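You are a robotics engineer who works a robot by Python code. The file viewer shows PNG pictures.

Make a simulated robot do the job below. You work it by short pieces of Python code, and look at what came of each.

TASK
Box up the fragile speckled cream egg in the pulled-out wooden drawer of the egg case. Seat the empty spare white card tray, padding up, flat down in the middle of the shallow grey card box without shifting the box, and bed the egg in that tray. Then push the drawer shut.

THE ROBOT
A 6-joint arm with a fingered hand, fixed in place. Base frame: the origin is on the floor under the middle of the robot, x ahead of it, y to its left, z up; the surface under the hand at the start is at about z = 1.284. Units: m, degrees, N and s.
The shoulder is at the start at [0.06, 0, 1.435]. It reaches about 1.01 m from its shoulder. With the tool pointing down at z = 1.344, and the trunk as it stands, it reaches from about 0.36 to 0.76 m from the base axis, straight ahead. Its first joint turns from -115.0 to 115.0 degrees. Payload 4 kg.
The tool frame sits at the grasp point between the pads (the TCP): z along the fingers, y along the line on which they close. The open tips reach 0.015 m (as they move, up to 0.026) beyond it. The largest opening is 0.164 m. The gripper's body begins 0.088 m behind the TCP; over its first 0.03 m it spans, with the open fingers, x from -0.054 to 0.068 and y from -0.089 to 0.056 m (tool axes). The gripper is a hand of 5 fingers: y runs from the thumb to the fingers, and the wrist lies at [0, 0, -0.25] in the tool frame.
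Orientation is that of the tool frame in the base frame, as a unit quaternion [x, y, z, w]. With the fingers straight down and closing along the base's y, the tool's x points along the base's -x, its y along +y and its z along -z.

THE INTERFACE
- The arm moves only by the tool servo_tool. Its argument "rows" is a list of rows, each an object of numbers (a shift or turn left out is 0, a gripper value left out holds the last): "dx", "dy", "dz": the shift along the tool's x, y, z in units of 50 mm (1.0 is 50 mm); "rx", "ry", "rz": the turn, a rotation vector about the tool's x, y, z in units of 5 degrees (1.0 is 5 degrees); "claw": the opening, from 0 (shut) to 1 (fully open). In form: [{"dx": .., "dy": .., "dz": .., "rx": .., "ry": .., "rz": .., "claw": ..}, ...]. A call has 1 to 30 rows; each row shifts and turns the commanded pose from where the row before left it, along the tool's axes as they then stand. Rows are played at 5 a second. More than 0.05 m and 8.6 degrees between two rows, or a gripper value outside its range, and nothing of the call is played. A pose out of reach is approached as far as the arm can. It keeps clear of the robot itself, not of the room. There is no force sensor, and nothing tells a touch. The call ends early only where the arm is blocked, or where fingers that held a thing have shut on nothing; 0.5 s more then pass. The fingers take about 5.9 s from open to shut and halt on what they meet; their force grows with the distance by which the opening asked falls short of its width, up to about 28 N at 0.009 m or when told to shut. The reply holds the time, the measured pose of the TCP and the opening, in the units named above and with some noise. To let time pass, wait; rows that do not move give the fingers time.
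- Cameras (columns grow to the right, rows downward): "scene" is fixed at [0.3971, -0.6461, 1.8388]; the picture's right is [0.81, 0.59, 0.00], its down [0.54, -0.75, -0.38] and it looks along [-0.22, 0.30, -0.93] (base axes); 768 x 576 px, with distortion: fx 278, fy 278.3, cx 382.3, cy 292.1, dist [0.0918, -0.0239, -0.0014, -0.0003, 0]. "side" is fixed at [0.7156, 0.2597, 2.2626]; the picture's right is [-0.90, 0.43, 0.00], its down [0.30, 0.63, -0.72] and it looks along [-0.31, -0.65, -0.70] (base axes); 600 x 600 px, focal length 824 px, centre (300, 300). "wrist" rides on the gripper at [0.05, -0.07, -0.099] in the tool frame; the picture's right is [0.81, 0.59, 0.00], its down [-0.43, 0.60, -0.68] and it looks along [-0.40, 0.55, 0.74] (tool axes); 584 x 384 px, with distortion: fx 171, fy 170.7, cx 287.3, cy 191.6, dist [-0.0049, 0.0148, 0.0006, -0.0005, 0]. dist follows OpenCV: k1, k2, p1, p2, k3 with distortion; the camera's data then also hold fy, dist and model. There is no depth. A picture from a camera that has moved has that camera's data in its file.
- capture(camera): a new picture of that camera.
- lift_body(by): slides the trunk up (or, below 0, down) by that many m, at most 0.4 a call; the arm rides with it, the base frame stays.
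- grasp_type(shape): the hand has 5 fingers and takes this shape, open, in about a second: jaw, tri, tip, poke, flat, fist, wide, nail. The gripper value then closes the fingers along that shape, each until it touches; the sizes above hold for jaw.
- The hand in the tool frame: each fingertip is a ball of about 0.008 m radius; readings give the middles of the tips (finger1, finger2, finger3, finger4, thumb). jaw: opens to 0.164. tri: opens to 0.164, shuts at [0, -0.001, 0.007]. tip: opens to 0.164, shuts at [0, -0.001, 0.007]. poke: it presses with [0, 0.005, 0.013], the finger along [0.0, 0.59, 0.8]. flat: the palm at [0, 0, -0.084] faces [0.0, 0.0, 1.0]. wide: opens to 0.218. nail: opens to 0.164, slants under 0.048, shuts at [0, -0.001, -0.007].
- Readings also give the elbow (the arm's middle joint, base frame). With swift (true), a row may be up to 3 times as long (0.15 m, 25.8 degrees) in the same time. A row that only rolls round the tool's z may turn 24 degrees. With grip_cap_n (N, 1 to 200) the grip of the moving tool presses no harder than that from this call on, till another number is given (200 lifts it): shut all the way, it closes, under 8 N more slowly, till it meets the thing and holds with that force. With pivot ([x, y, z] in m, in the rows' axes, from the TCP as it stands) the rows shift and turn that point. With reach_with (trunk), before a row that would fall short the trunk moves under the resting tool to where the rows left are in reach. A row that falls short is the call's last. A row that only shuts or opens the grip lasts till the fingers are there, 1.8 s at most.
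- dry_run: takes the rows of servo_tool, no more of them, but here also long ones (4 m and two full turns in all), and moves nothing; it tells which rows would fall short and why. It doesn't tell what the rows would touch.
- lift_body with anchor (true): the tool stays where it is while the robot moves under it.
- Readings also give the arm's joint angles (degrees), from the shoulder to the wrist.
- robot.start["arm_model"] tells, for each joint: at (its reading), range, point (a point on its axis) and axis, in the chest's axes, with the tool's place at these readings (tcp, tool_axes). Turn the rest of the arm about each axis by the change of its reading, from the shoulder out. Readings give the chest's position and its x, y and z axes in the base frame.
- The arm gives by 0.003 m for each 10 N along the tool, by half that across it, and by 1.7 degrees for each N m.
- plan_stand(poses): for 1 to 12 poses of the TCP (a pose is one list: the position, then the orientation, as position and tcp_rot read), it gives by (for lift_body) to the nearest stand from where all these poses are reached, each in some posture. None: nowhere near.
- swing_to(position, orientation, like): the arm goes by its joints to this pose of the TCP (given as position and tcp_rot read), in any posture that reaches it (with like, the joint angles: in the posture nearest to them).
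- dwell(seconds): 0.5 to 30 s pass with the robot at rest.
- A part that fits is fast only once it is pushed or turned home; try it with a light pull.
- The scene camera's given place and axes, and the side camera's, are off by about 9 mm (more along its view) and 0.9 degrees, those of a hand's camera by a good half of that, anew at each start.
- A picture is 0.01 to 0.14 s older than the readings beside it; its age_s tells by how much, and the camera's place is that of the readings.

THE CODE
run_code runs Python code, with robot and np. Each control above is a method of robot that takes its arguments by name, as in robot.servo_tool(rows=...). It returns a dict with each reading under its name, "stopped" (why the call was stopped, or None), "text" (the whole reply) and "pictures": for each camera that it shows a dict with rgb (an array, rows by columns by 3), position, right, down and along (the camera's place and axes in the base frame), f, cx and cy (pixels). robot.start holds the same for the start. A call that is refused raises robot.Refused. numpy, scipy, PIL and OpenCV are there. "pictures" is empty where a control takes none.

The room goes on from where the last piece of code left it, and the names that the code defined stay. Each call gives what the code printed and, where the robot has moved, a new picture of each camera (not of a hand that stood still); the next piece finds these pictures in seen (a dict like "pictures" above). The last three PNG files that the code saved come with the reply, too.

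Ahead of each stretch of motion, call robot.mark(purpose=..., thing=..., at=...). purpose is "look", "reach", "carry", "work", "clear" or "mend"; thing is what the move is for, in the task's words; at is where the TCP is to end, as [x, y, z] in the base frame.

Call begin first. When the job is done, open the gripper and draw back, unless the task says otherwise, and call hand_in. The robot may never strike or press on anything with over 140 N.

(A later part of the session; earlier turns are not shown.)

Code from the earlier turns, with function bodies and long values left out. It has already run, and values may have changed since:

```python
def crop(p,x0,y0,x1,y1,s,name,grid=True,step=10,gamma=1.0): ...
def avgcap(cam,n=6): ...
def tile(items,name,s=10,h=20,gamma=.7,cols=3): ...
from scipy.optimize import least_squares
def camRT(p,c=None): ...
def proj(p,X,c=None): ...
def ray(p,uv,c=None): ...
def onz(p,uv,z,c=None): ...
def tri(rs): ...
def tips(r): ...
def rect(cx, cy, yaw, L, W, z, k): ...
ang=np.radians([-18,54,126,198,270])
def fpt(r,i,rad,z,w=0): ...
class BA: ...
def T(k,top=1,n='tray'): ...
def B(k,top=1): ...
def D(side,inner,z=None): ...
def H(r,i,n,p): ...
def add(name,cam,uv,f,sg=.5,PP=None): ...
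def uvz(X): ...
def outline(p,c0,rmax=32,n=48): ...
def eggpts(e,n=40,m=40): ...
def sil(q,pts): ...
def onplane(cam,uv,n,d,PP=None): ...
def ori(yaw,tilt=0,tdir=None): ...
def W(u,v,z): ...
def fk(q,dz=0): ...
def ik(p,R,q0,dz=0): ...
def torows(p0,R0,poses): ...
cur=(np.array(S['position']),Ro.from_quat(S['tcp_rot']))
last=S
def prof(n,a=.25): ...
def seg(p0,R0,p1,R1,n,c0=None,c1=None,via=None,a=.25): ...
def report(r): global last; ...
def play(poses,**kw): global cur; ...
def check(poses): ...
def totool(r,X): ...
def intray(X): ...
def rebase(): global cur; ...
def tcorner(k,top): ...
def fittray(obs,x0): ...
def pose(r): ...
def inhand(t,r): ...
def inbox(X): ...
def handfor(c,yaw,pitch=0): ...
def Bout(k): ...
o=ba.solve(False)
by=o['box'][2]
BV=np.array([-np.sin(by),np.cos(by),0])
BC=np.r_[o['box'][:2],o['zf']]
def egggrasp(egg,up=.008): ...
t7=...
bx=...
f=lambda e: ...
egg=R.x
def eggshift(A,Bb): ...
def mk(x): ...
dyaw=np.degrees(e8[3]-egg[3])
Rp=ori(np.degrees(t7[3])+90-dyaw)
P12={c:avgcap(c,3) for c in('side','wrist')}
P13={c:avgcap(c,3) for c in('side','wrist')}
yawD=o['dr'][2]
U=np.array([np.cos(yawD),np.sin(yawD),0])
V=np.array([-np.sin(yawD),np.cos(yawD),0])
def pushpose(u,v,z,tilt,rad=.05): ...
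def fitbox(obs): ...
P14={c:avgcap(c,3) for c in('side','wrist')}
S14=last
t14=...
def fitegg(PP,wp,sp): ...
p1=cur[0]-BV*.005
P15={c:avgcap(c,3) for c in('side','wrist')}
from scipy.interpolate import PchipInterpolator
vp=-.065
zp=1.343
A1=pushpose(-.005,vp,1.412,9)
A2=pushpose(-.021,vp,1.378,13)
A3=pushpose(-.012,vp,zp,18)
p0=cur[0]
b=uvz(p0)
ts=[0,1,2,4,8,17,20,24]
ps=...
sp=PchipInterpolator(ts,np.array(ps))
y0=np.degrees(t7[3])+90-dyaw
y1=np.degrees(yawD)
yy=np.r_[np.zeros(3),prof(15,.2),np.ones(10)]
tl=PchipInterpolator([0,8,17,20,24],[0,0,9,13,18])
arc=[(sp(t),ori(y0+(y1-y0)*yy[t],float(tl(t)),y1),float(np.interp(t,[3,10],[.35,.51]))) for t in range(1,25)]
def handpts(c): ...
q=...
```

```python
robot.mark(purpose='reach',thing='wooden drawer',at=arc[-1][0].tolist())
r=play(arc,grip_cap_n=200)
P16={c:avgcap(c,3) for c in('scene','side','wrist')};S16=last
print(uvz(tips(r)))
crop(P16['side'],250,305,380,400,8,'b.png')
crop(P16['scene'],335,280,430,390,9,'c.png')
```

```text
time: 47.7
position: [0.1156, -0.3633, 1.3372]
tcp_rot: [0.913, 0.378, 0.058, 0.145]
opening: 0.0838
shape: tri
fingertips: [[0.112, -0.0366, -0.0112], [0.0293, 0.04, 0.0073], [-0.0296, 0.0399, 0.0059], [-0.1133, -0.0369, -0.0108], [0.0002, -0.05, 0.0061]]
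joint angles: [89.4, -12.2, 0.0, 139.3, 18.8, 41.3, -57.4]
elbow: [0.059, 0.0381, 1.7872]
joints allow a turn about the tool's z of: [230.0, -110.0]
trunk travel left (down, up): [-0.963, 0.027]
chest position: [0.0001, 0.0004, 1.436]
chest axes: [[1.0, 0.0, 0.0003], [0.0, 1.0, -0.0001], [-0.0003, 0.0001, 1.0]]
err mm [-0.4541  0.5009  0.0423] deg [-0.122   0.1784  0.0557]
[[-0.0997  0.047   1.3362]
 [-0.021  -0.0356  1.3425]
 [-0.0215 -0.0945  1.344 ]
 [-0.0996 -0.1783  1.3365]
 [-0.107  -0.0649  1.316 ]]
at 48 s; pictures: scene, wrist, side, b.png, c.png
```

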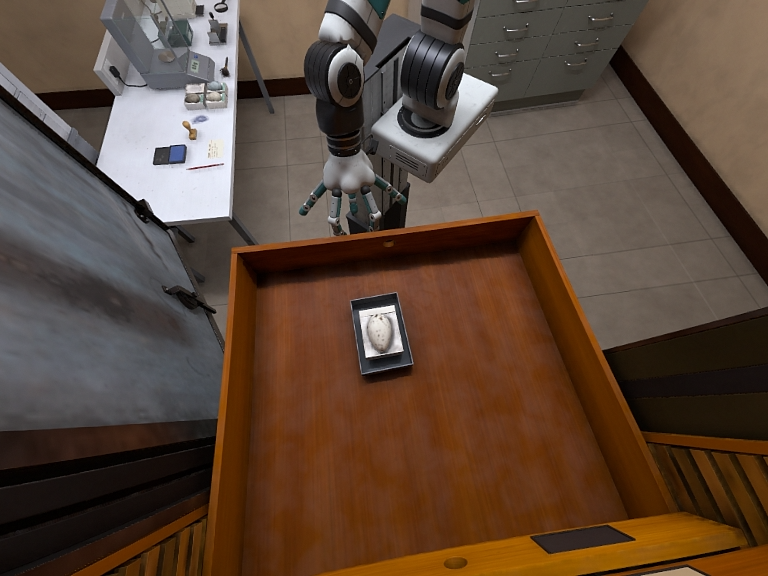

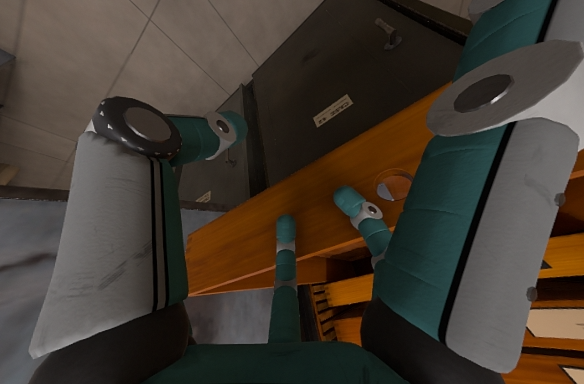

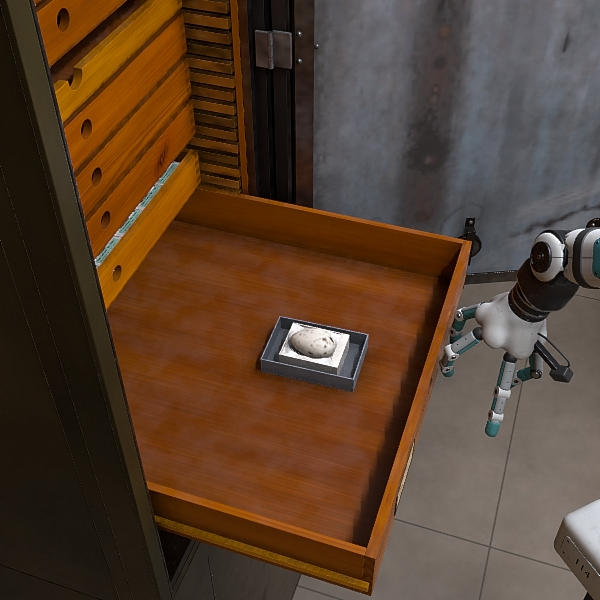

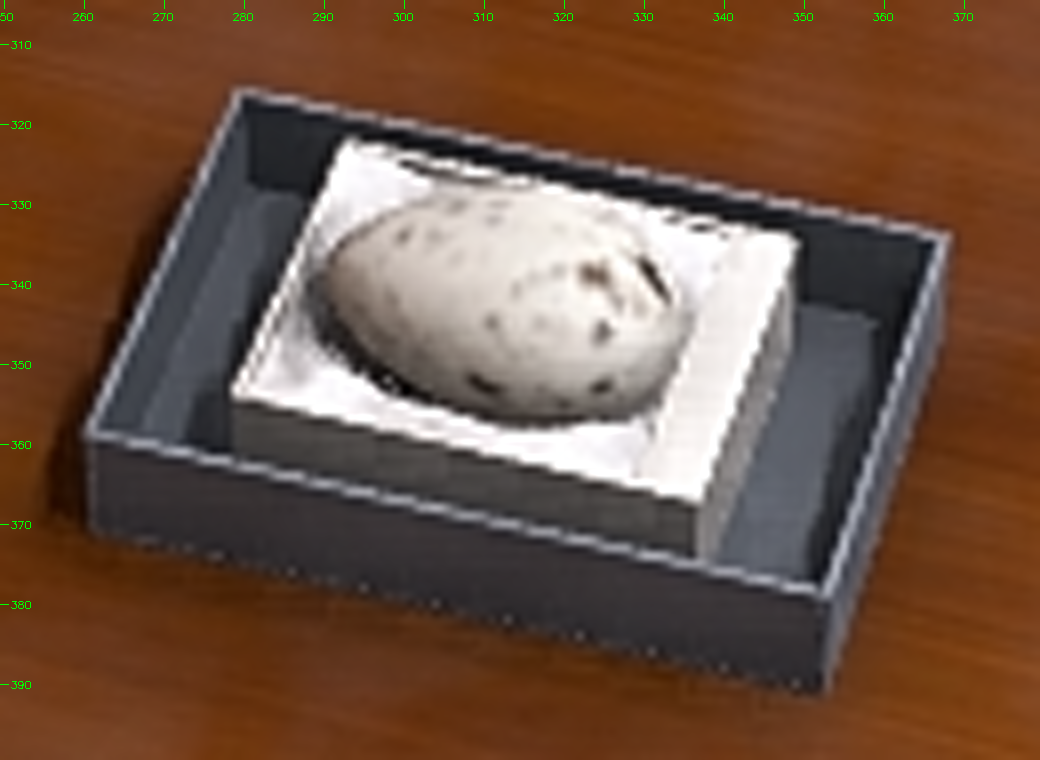

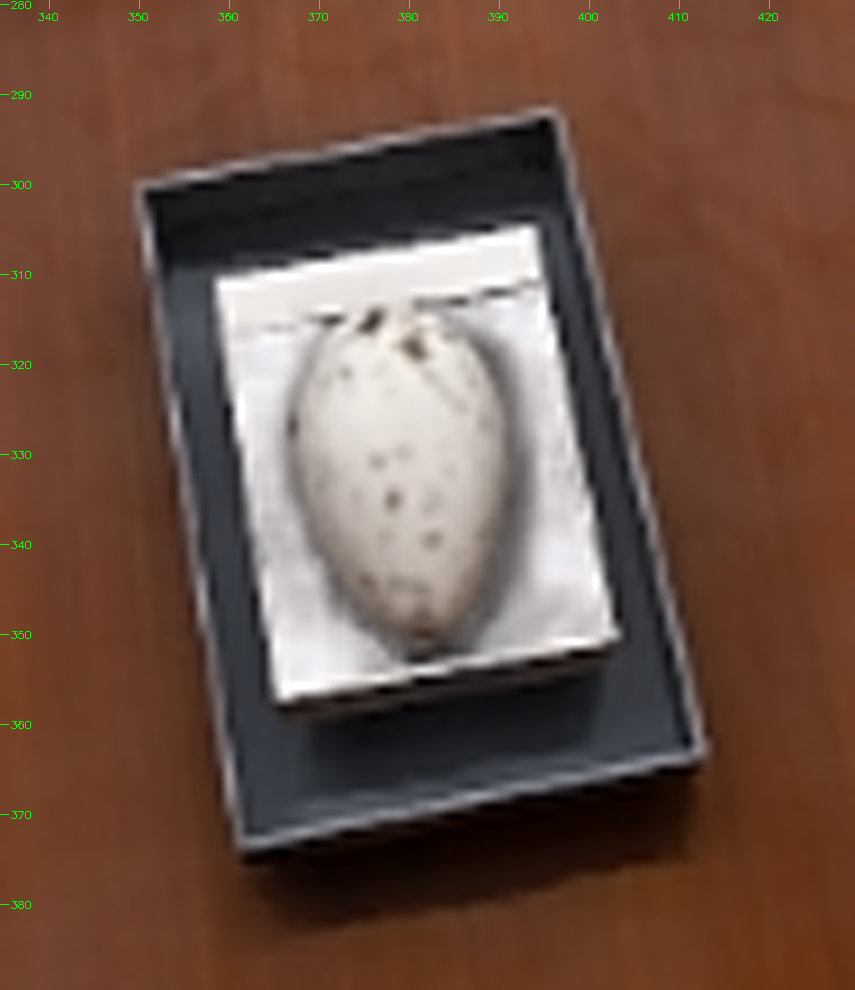

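```python
t16=fittray([(P16,'scene','FL',1,(358.4,310.6)),(P16,'scene','FR',1,(394.1,304.4)),(P16,'scene','BR',1,(403.3,350.5)),(P16,'scene','BL',1,(365.3,357.6)),
 (P16,'side','BR',1,(278.3,354)),(P16,'side','FL',1,(349.3,334)),(P16,'side','FR',1,(336.7,367)),(P16,'side','BL',1,(292.6,321.8))],t7)
print('tray in box',inbox(t16[:3])-inbox(np.r_[bx[:2],BC[2]]))
tiltof=lambda u:18+18*np.clip(u/.4,0,1)
st=np.array([3,4,4,4,5,7,10,14,17,19,19,18,15,11,8,4])/1000
us=-.012+np.cumsum(st)
path=[pushpose(u,vp,zp,tiltof(u)) for u in us]
robot.mark(purpose='work',thing='wooden drawer',at=pushpose(.5,vp,zp,36)[0].tolist())
r=play(path);print(us[-1],uvz(tips(r)))
P17={c:avgcap(c,3) for c in('scene','side','wrist')};S17=last
print(proj(P17['side'],[W(us[-1],-.3096,1.3723),W(us[-1],.3096,1.3723)],o['side']))
print([proj(P17['scene'],rect(*bx,*o['box'][3:5],1.3136,k)+U*us[-1],o['scene']).round(1) for k in('FL','FR','BR','BL')])
crop(P17['scene'],335,350,450,490,7,'c.png')
crop(P17['side'],240,200,440,560,3,'b.png',gamma=.7,step=20)
```

```text
tray [ 0.3093 -0.5281  1.2876] [-43.378    0.4305  -0.1082] res [-0.1 -0.2 -0.1  0.   0.1  0.2  0.  -0.1  0.  -0.1 -0.2  0.   0.2  0.1 -0.   0.1]
tray in box [0.0006 0.0008 0.0035]
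time: 51.2
position: [0.2294, -0.4782, 1.3308]
tcp_rot: [0.903, 0.373, 0.079, 0.198]
opening: 0.0839
shape: tri
fingertips: [[0.112, -0.0366, -0.0112], [0.0293, 0.0398, 0.0061], [-0.0296, 0.0399, 0.0059], [-0.1133, -0.0369, -0.0108], [0.0002, -0.05, 0.0061]]
joint angles: [76.4, 6.1, 0.0, 123.0, 24.1, 31.7, -49.9]
elbow: [0.0777, -0.0732, 1.7838]
joints allow a turn about the tool's z of: [220.0, -120.0]
trunk travel left (down, up): [-0.963, 0.027]
chest position: [-0.0003, 0.0004, 1.436]
chest axes: [[1.0, 0.0, 0.0006], [0.0, 1.0, -0.0001], [-0.0006, 0.0001, 1.0]]
err mm [-1.6721  1.0545 -1.6222] deg [-0.1084  0.299  -0.0671]
0.15000000000000002 [[ 0.0626  0.0466  1.3252]
 [ 0.1392 -0.0361  1.3417]
 [ 0.1391 -0.095   1.3422]
 [ 0.0622 -0.1787  1.3258]
 [ 0.0575 -0.0653  1.3044]]
[[385.6979 223.0011]
 [256.4517 522.0671]]
[array([357.7, 375.4]), array([409., 365.]), array([430. , 457.5]), array([371.5, 470.9])]
at 51 s; pictures: scene, wrist, side, c.png, b.png
```

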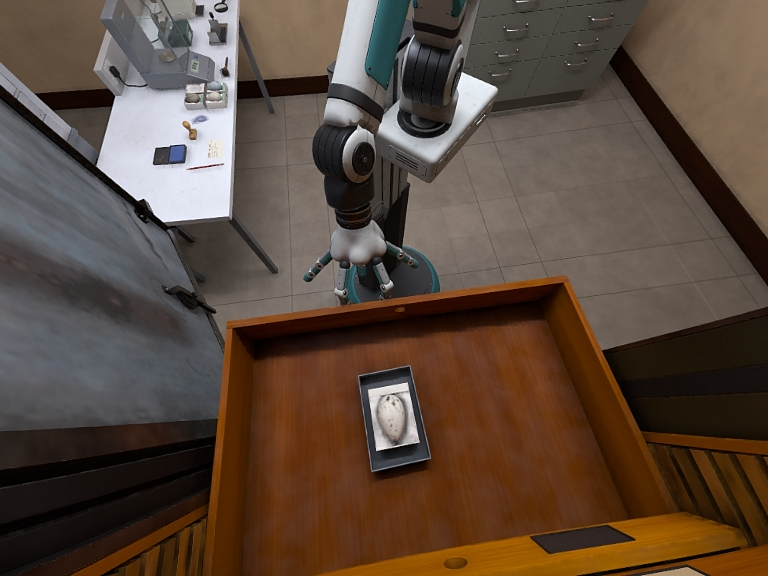

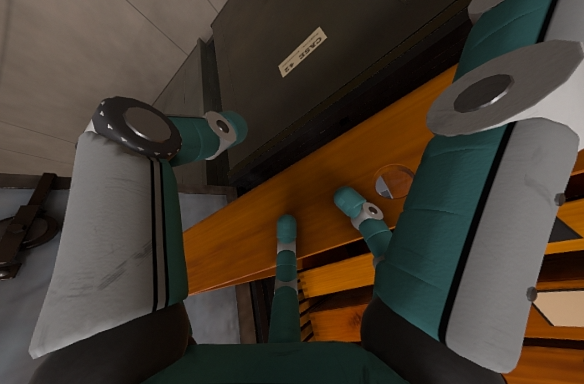

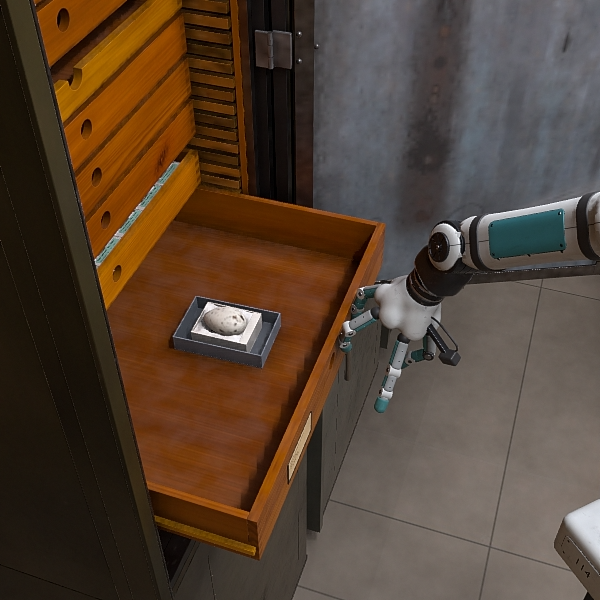

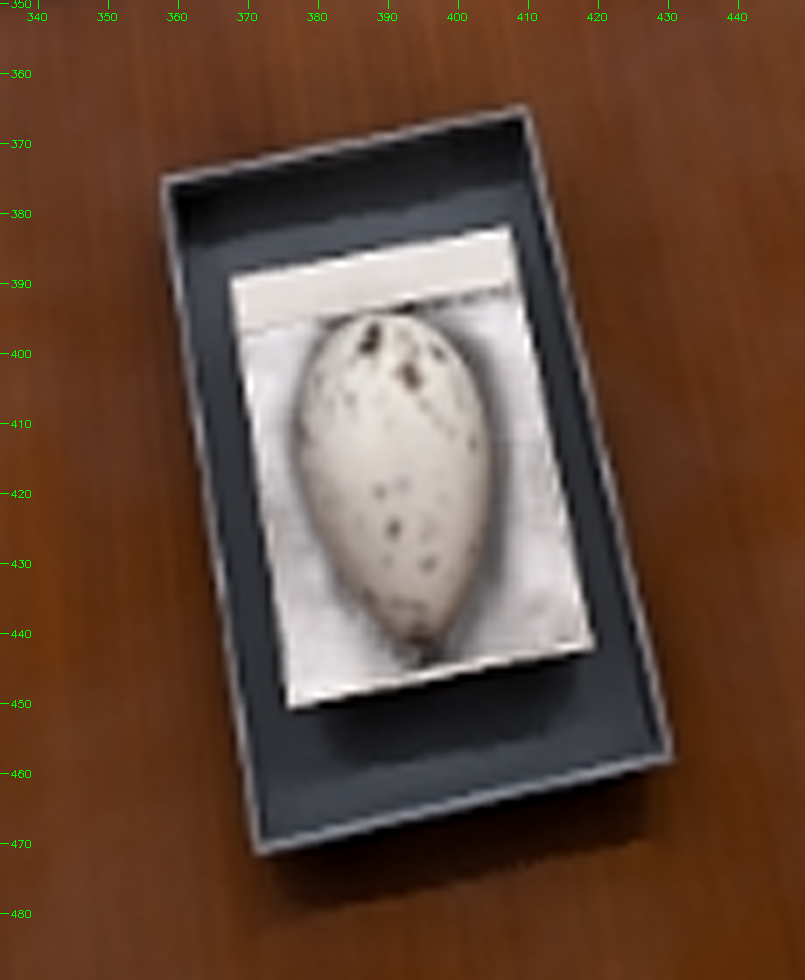

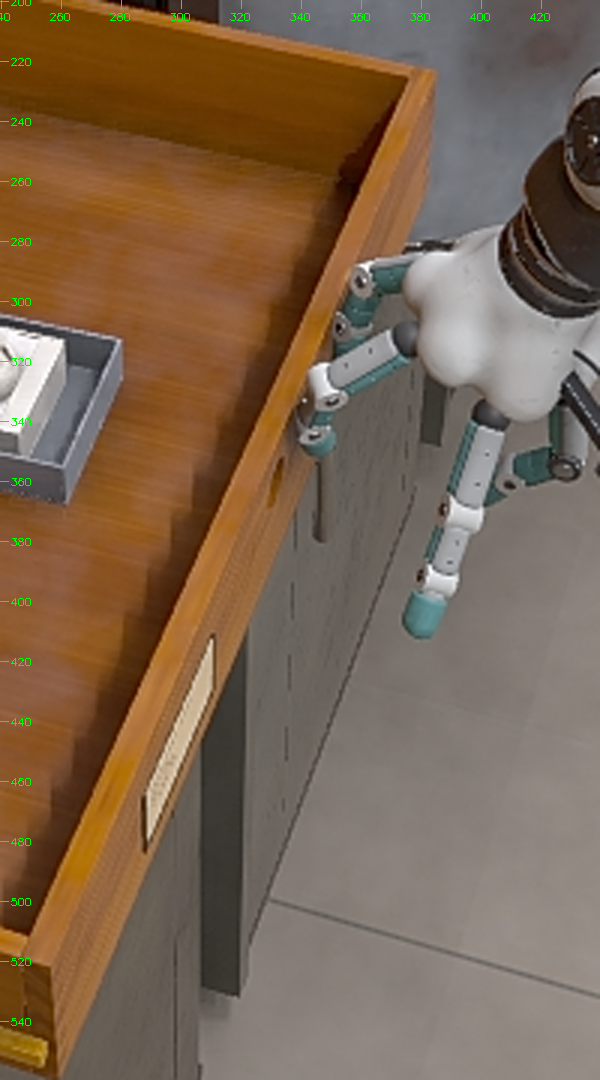

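```python
print('drawer bottom',uvz(onplane('side',(370.3,595.5),V,.3096)))
st=np.array([4,8,12,16,19]+[20]*11+[18,15,12,9,6,4,3],float);st*=(.492-.15)/st.sum()
us=.15+np.cumsum(st)
tilt2=lambda u:np.interp(u,[.15,.42],[tiltof(.15),34]);z2=lambda u:np.interp(u,[.15,.42],[zp,zp+.002])
path=[pushpose(u,vp,z2(u),tilt2(u)) for u in us]
check(path)
robot.mark(purpose='work',thing='wooden drawer',at=pushpose(.5,vp,z2(.5),34)[0].tolist())
r=play(path);print(us[-1],uvz(tips(r)))
P18={c:avgcap(c,3) for c in('scene','side','wrist')};S18=last
crop(P18['side'],90,140,270,350,5,'a.png',gamma=.6,step=20)
crop(P18['scene'],480,420,768,576,4,'b.png',gamma=.6,step=20)
crop(P18['wrist'],150,100,450,384,4,'c.png',gamma=.6,step=20)
```

```text
drawer bottom [-0.      0.3096  1.2797]
every row is in reach
fingertips at the last pose, as now bent (base frame): [[0.527, -0.618, 1.315], [0.52, -0.728, 1.345], [0.479, -0.769, 1.345], [0.368, -0.777, 1.316], [0.447, -0.696, 1.294]]
time: 56.3
position: [0.4742, -0.7225, 1.3251]
tcp_rot: [0.884, 0.366, 0.11, 0.27]
opening: 0.0839
shape: tri
fingertips: [[0.112, -0.0366, -0.0112], [0.0284, 0.0407, 0.0068], [-0.0284, 0.0412, 0.0069], [-0.1133, -0.0369, -0.0108], [0.0002, -0.05, 0.0061]]
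joint angles: [63.2, 52.0, 0.0, 56.1, 15.4, 40.3, -27.2]
elbow: [0.1956, -0.269, 1.6225]
joints allow a turn about the tool's z of: [200.0, -140.0]
trunk travel left (down, up): [-0.963, 0.027]
chest position: [0.0002, -0.0006, 1.4359]
chest axes: [[1.0, 0.0, -0.0004], [0.0, 1.0, 0.0008], [0.0004, -0.0008, 1.0]]
err mm [ 0.1909  0.6117 -3.0839] deg [-0.0524  0.2033  0.0348]
0.4919999999999999 [[ 0.4096  0.0475  1.3136]
 [ 0.4838 -0.036   1.3421]
 [ 0.4843 -0.0928  1.3424]
 [ 0.4097 -0.1778  1.3138]
 [ 0.4082 -0.0644  1.2922]]
at 56 s; pictures: scene, wrist, side, a.png, b.png, c.png
```

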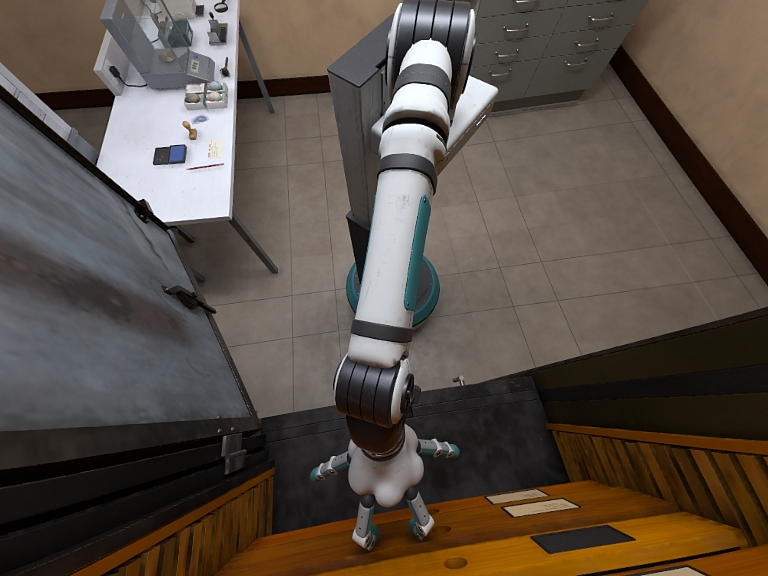

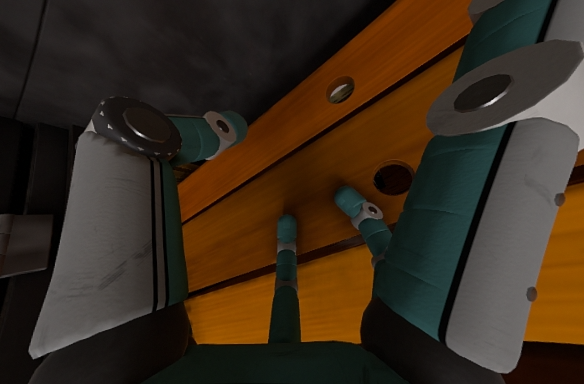

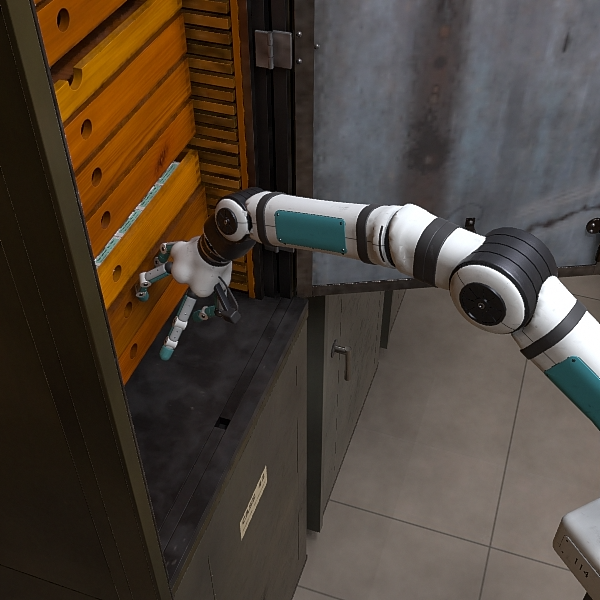

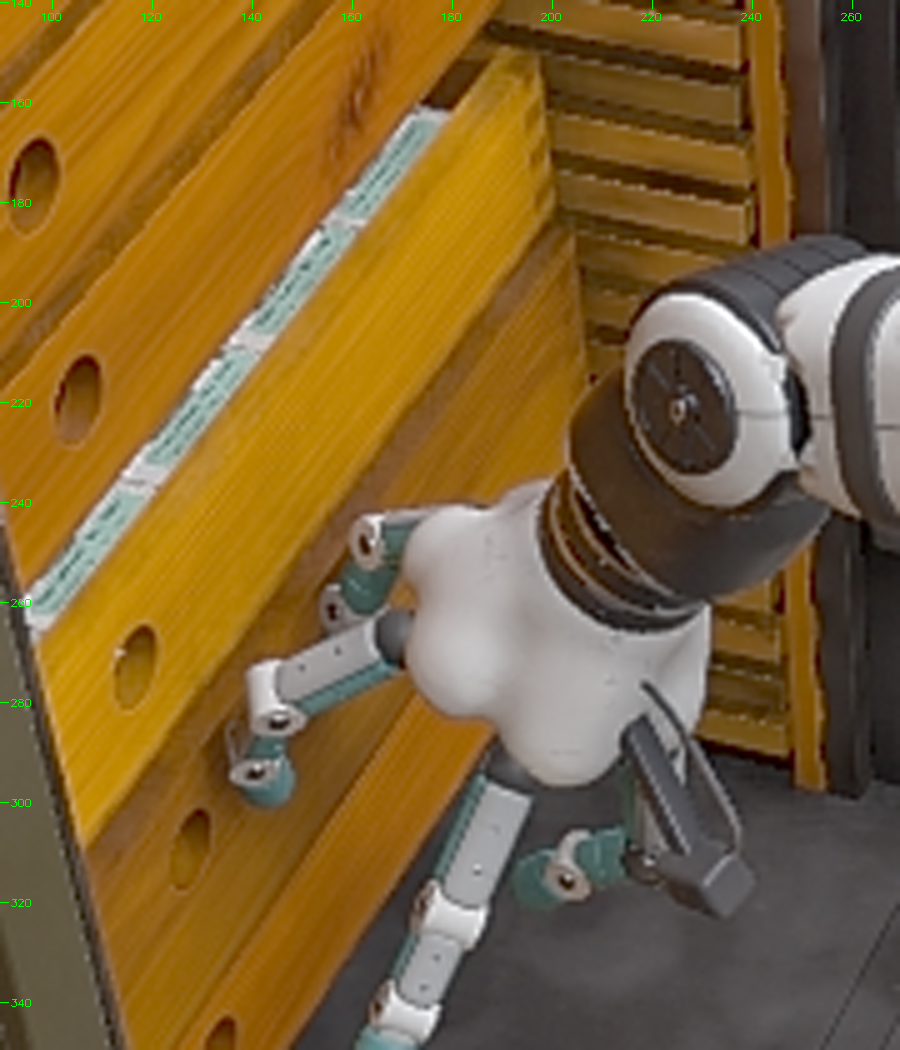

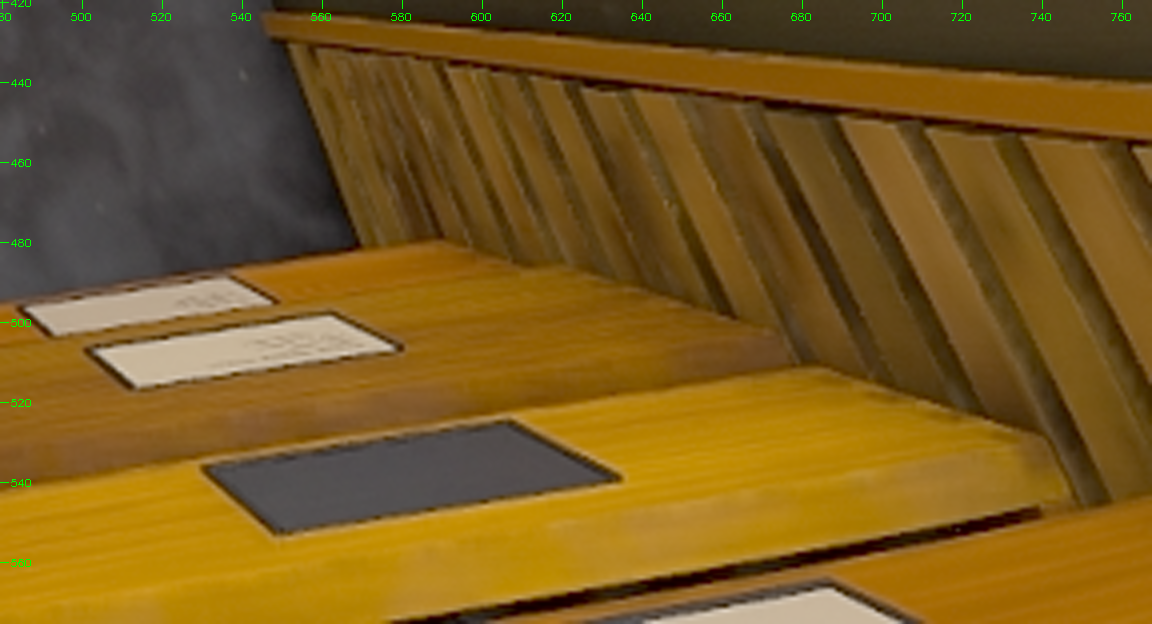

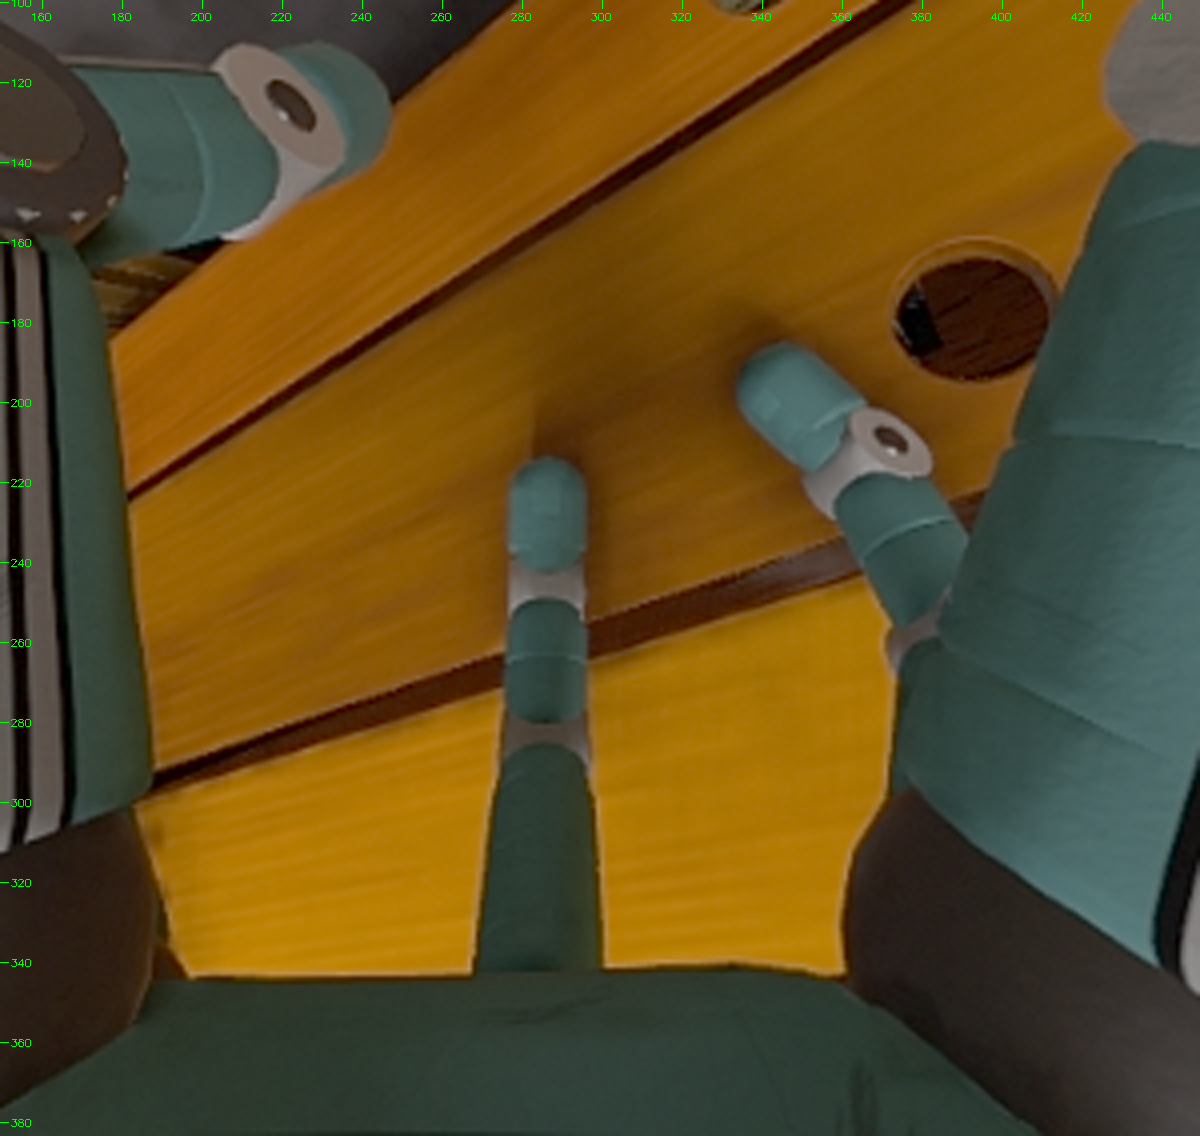

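```python
a=uvz(onplane('side',(127.8,309.5),V,0));b=uvz(onplane('side',(116.8,273.1),V,0));print(a,b)
gap=float(np.clip(b[0]-a[0],.004,.009));uend=.492+gap+.002
path=[pushpose(.492+(uend-.492)*s,vp,z2(.5),34) for s in prof(4,.3)]
r=play(path);print(uend,uvz(tips(r)))
P19={c:avgcap(c,3) for c in('scene','side','wrist')};S19=last
crop(P19['side'],90,140,270,370,5,'a.png',gamma=.6,step=20)
crop(P19['scene'],480,420,768,576,4,'b.png',gamma=.6,step=20)
crop(P19['wrist'],150,100,450,384,4,'c.png',gamma=.6,step=20)
```

```text
[0.4938 0.     1.3405] [0.5    0.     1.4174]
time: 57.4
position: [0.4793, -0.7298, 1.3247]
tcp_rot: [0.884, 0.366, 0.109, 0.27]
opening: 0.0838
shape: tri
fingertips: [[0.112, -0.0366, -0.0112], [0.0285, 0.0398, 0.0063], [-0.0287, 0.0407, 0.0062], [-0.1133, -0.0369, -0.0108], [0.0002, -0.05, 0.0061]]
joint angles: [62.9, 53.7, 0.0, 53.0, 14.6, 41.6, -26.1]
elbow: [0.2009, -0.275, 1.6118]
joints allow a turn about the tool's z of: [200.0, -140.0]
trunk travel left (down, up): [-0.963, 0.027]
chest position: [0.0002, -0.0005, 1.4359]
chest axes: [[1.0, -0.0001, -0.0003], [0.0001, 1.0, 0.0008], [0.0003, -0.0008, 1.0]]
err mm [-0.4976 -0.8778 -3.4839] deg [-0.0943  0.3046  0.0038]
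0.500201735922236 [[ 0.4184  0.046   1.3131]
 [ 0.4916 -0.0374  1.3415]
 [ 0.4923 -0.0946  1.3424]
 [ 0.4184 -0.1793  1.3137]
 [ 0.4169 -0.0659  1.2918]]
at 57 s; pictures: scene, wrist, side, a.png, b.png, c.png
```

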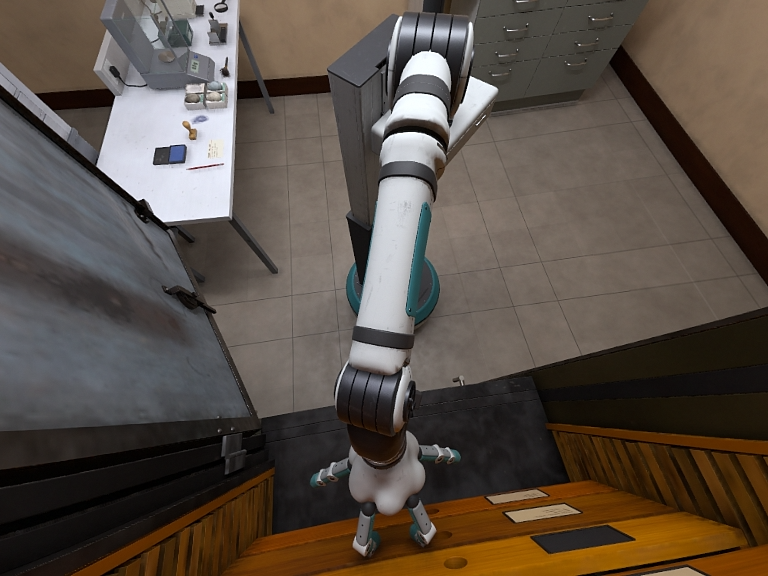

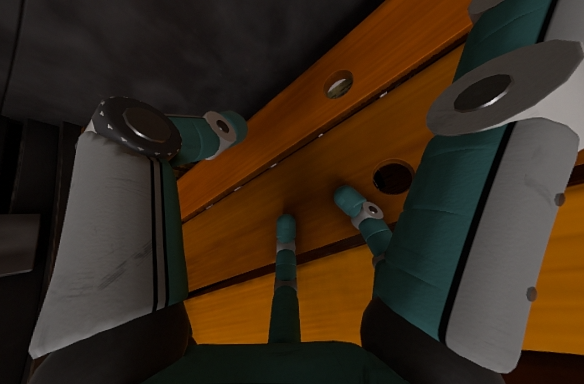

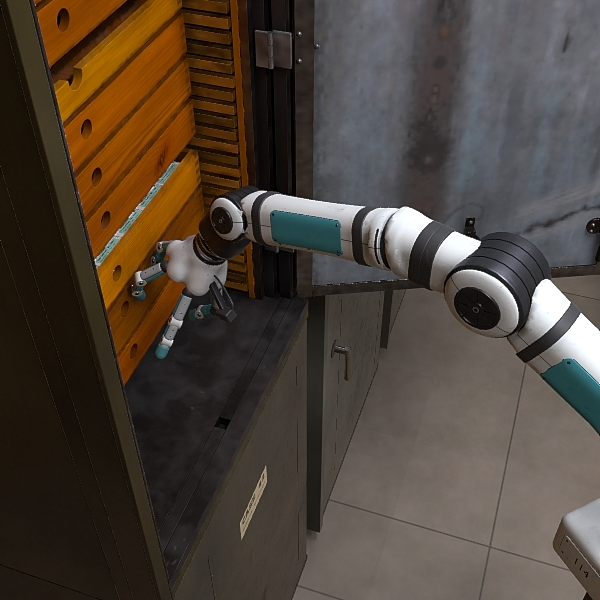

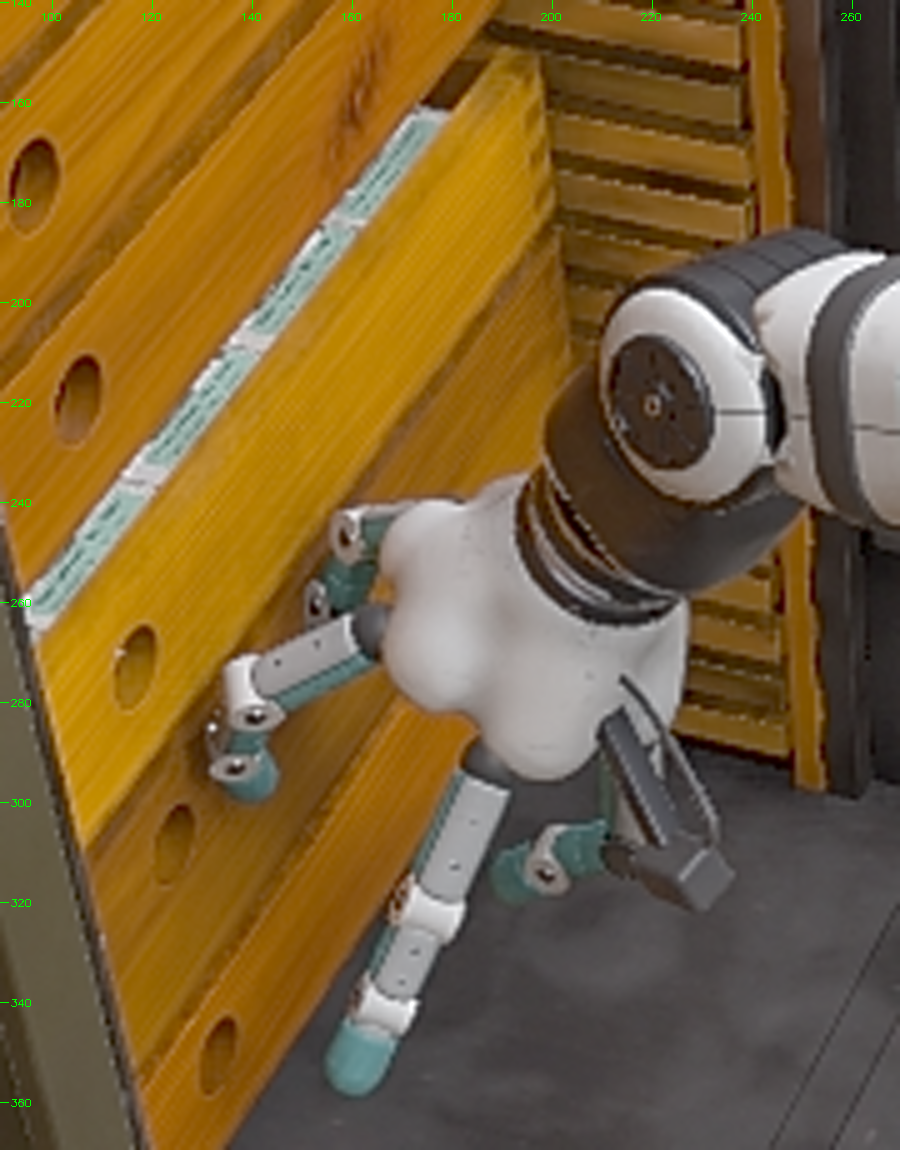

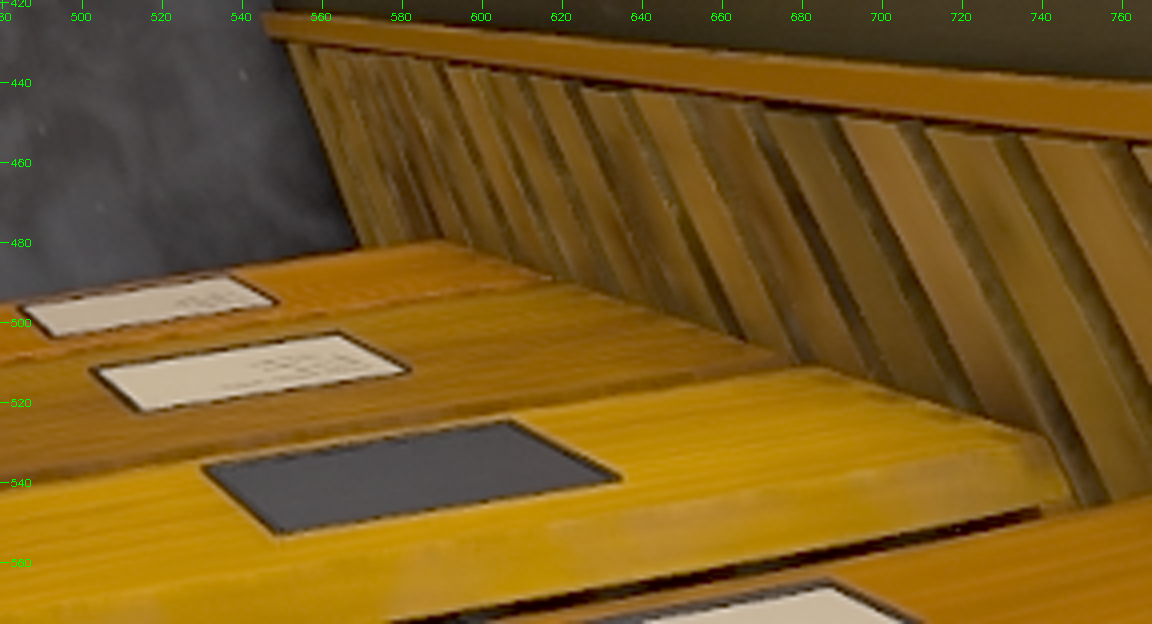

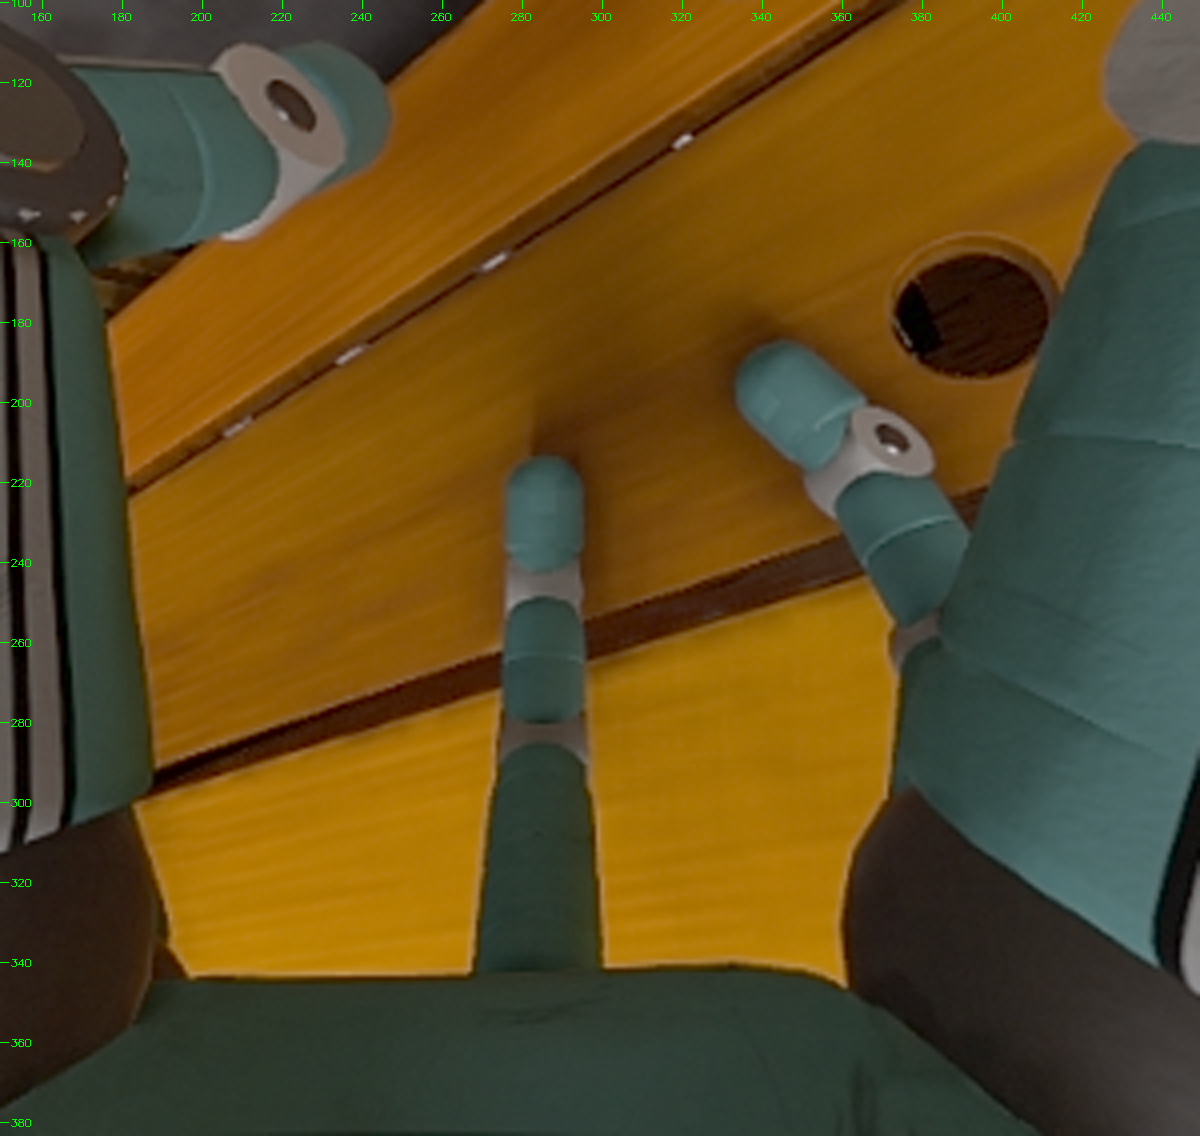

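```python
p1=cur[0]-U*.19+[0,0,.06];R1=ori(np.degrees(yawD),24)
path=seg(*cur,p1,R1,16,via=[cur[0]-U*.09],a=.25)
path=[(p,R,float(np.interp(i,[1,15],[.51,1]))) for i,(p,R,_) in enumerate(path)]
robot.mark(purpose='clear',thing='wooden drawer',at=p1.tolist())
r=play(path)
P20={c:avgcap(c,3) for c in('scene','side','wrist')}
crop(P20['side'],90,140,270,370,5,'a.png',gamma=.6,step=20)
for uv in[(116.8,273.1),(124.5,308.4),(133.2,350.5)]:print(uvz(onplane('side',uv,V,0)))
```

```text
time: 61.8
position: [0.3456, -0.5944, 1.3873]
tcp_rot: [0.904, 0.374, 0.079, 0.191]
opening: 0.164
shape: tri
fingertips: [[0.112, -0.0366, -0.0112], [0.0536, 0.0733, 0.0073], [-0.0528, 0.0732, 0.0078], [-0.1133, -0.0369, -0.0108], [-0.0001, -0.0911, 0.0073]]
joint angles: [67.7, 23.6, 0.0, 90.1, 12.6, 44.7, -29.9]
elbow: [0.129, -0.1655, 1.7451]
joints allow a turn about the tool's z of: [200.0, -140.0]
trunk travel left (down, up): [-0.963, 0.027]
chest position: [0.0003, -0.0008, 1.4359]
chest axes: [[1.0, 0.0, -0.0004], [0.0, 1.0, 0.001], [0.0004, -0.001, 1.0]]
err mm [-0.1015 -0.0818 -0.8839] deg [0.098  0.1007 0.0593]
[0.5    0.     1.4174]
[ 0.4996 -0.      1.3411]
[0.5001 0.     1.241 ]
at 62 s; pictures: scene, wrist, side, a.png
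```

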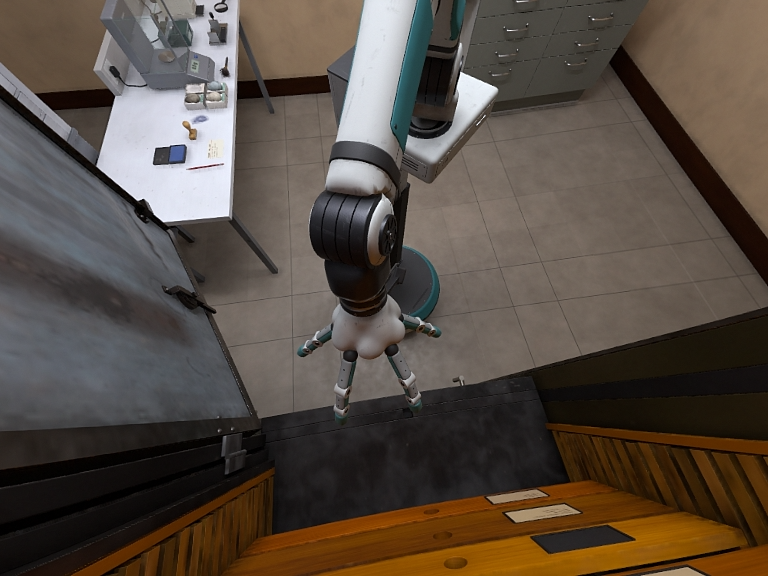

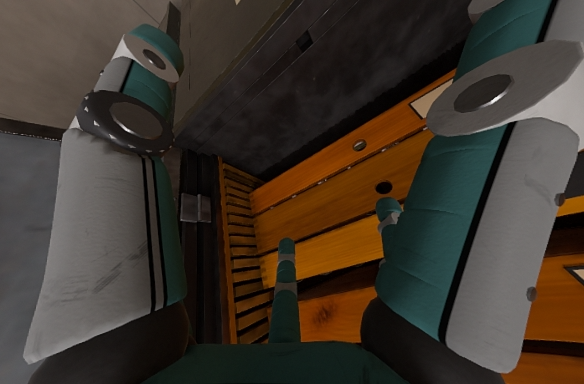

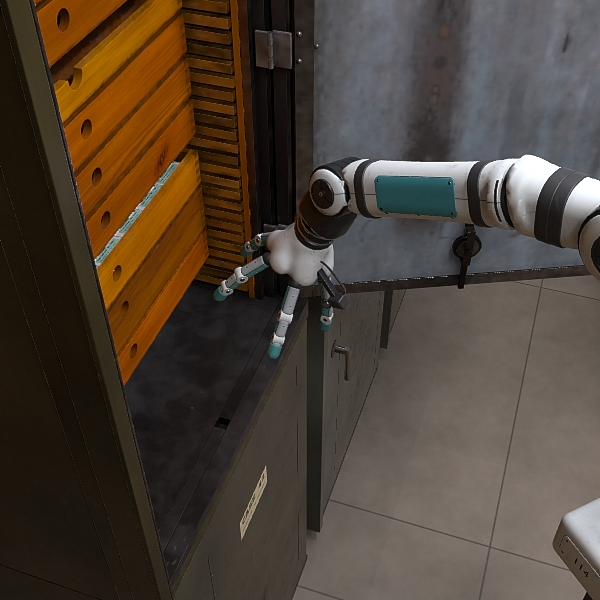

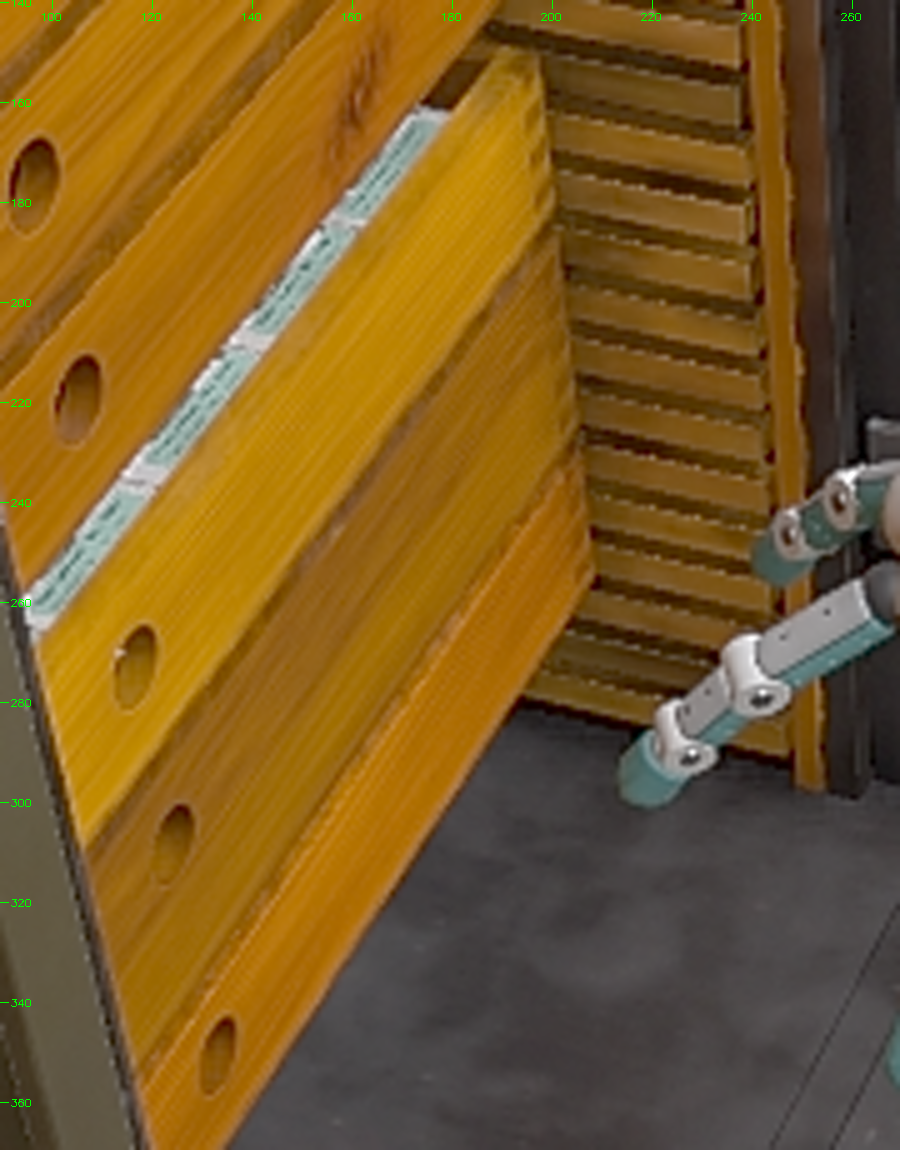

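Request:
hand_in()

```text
Handed in.
```

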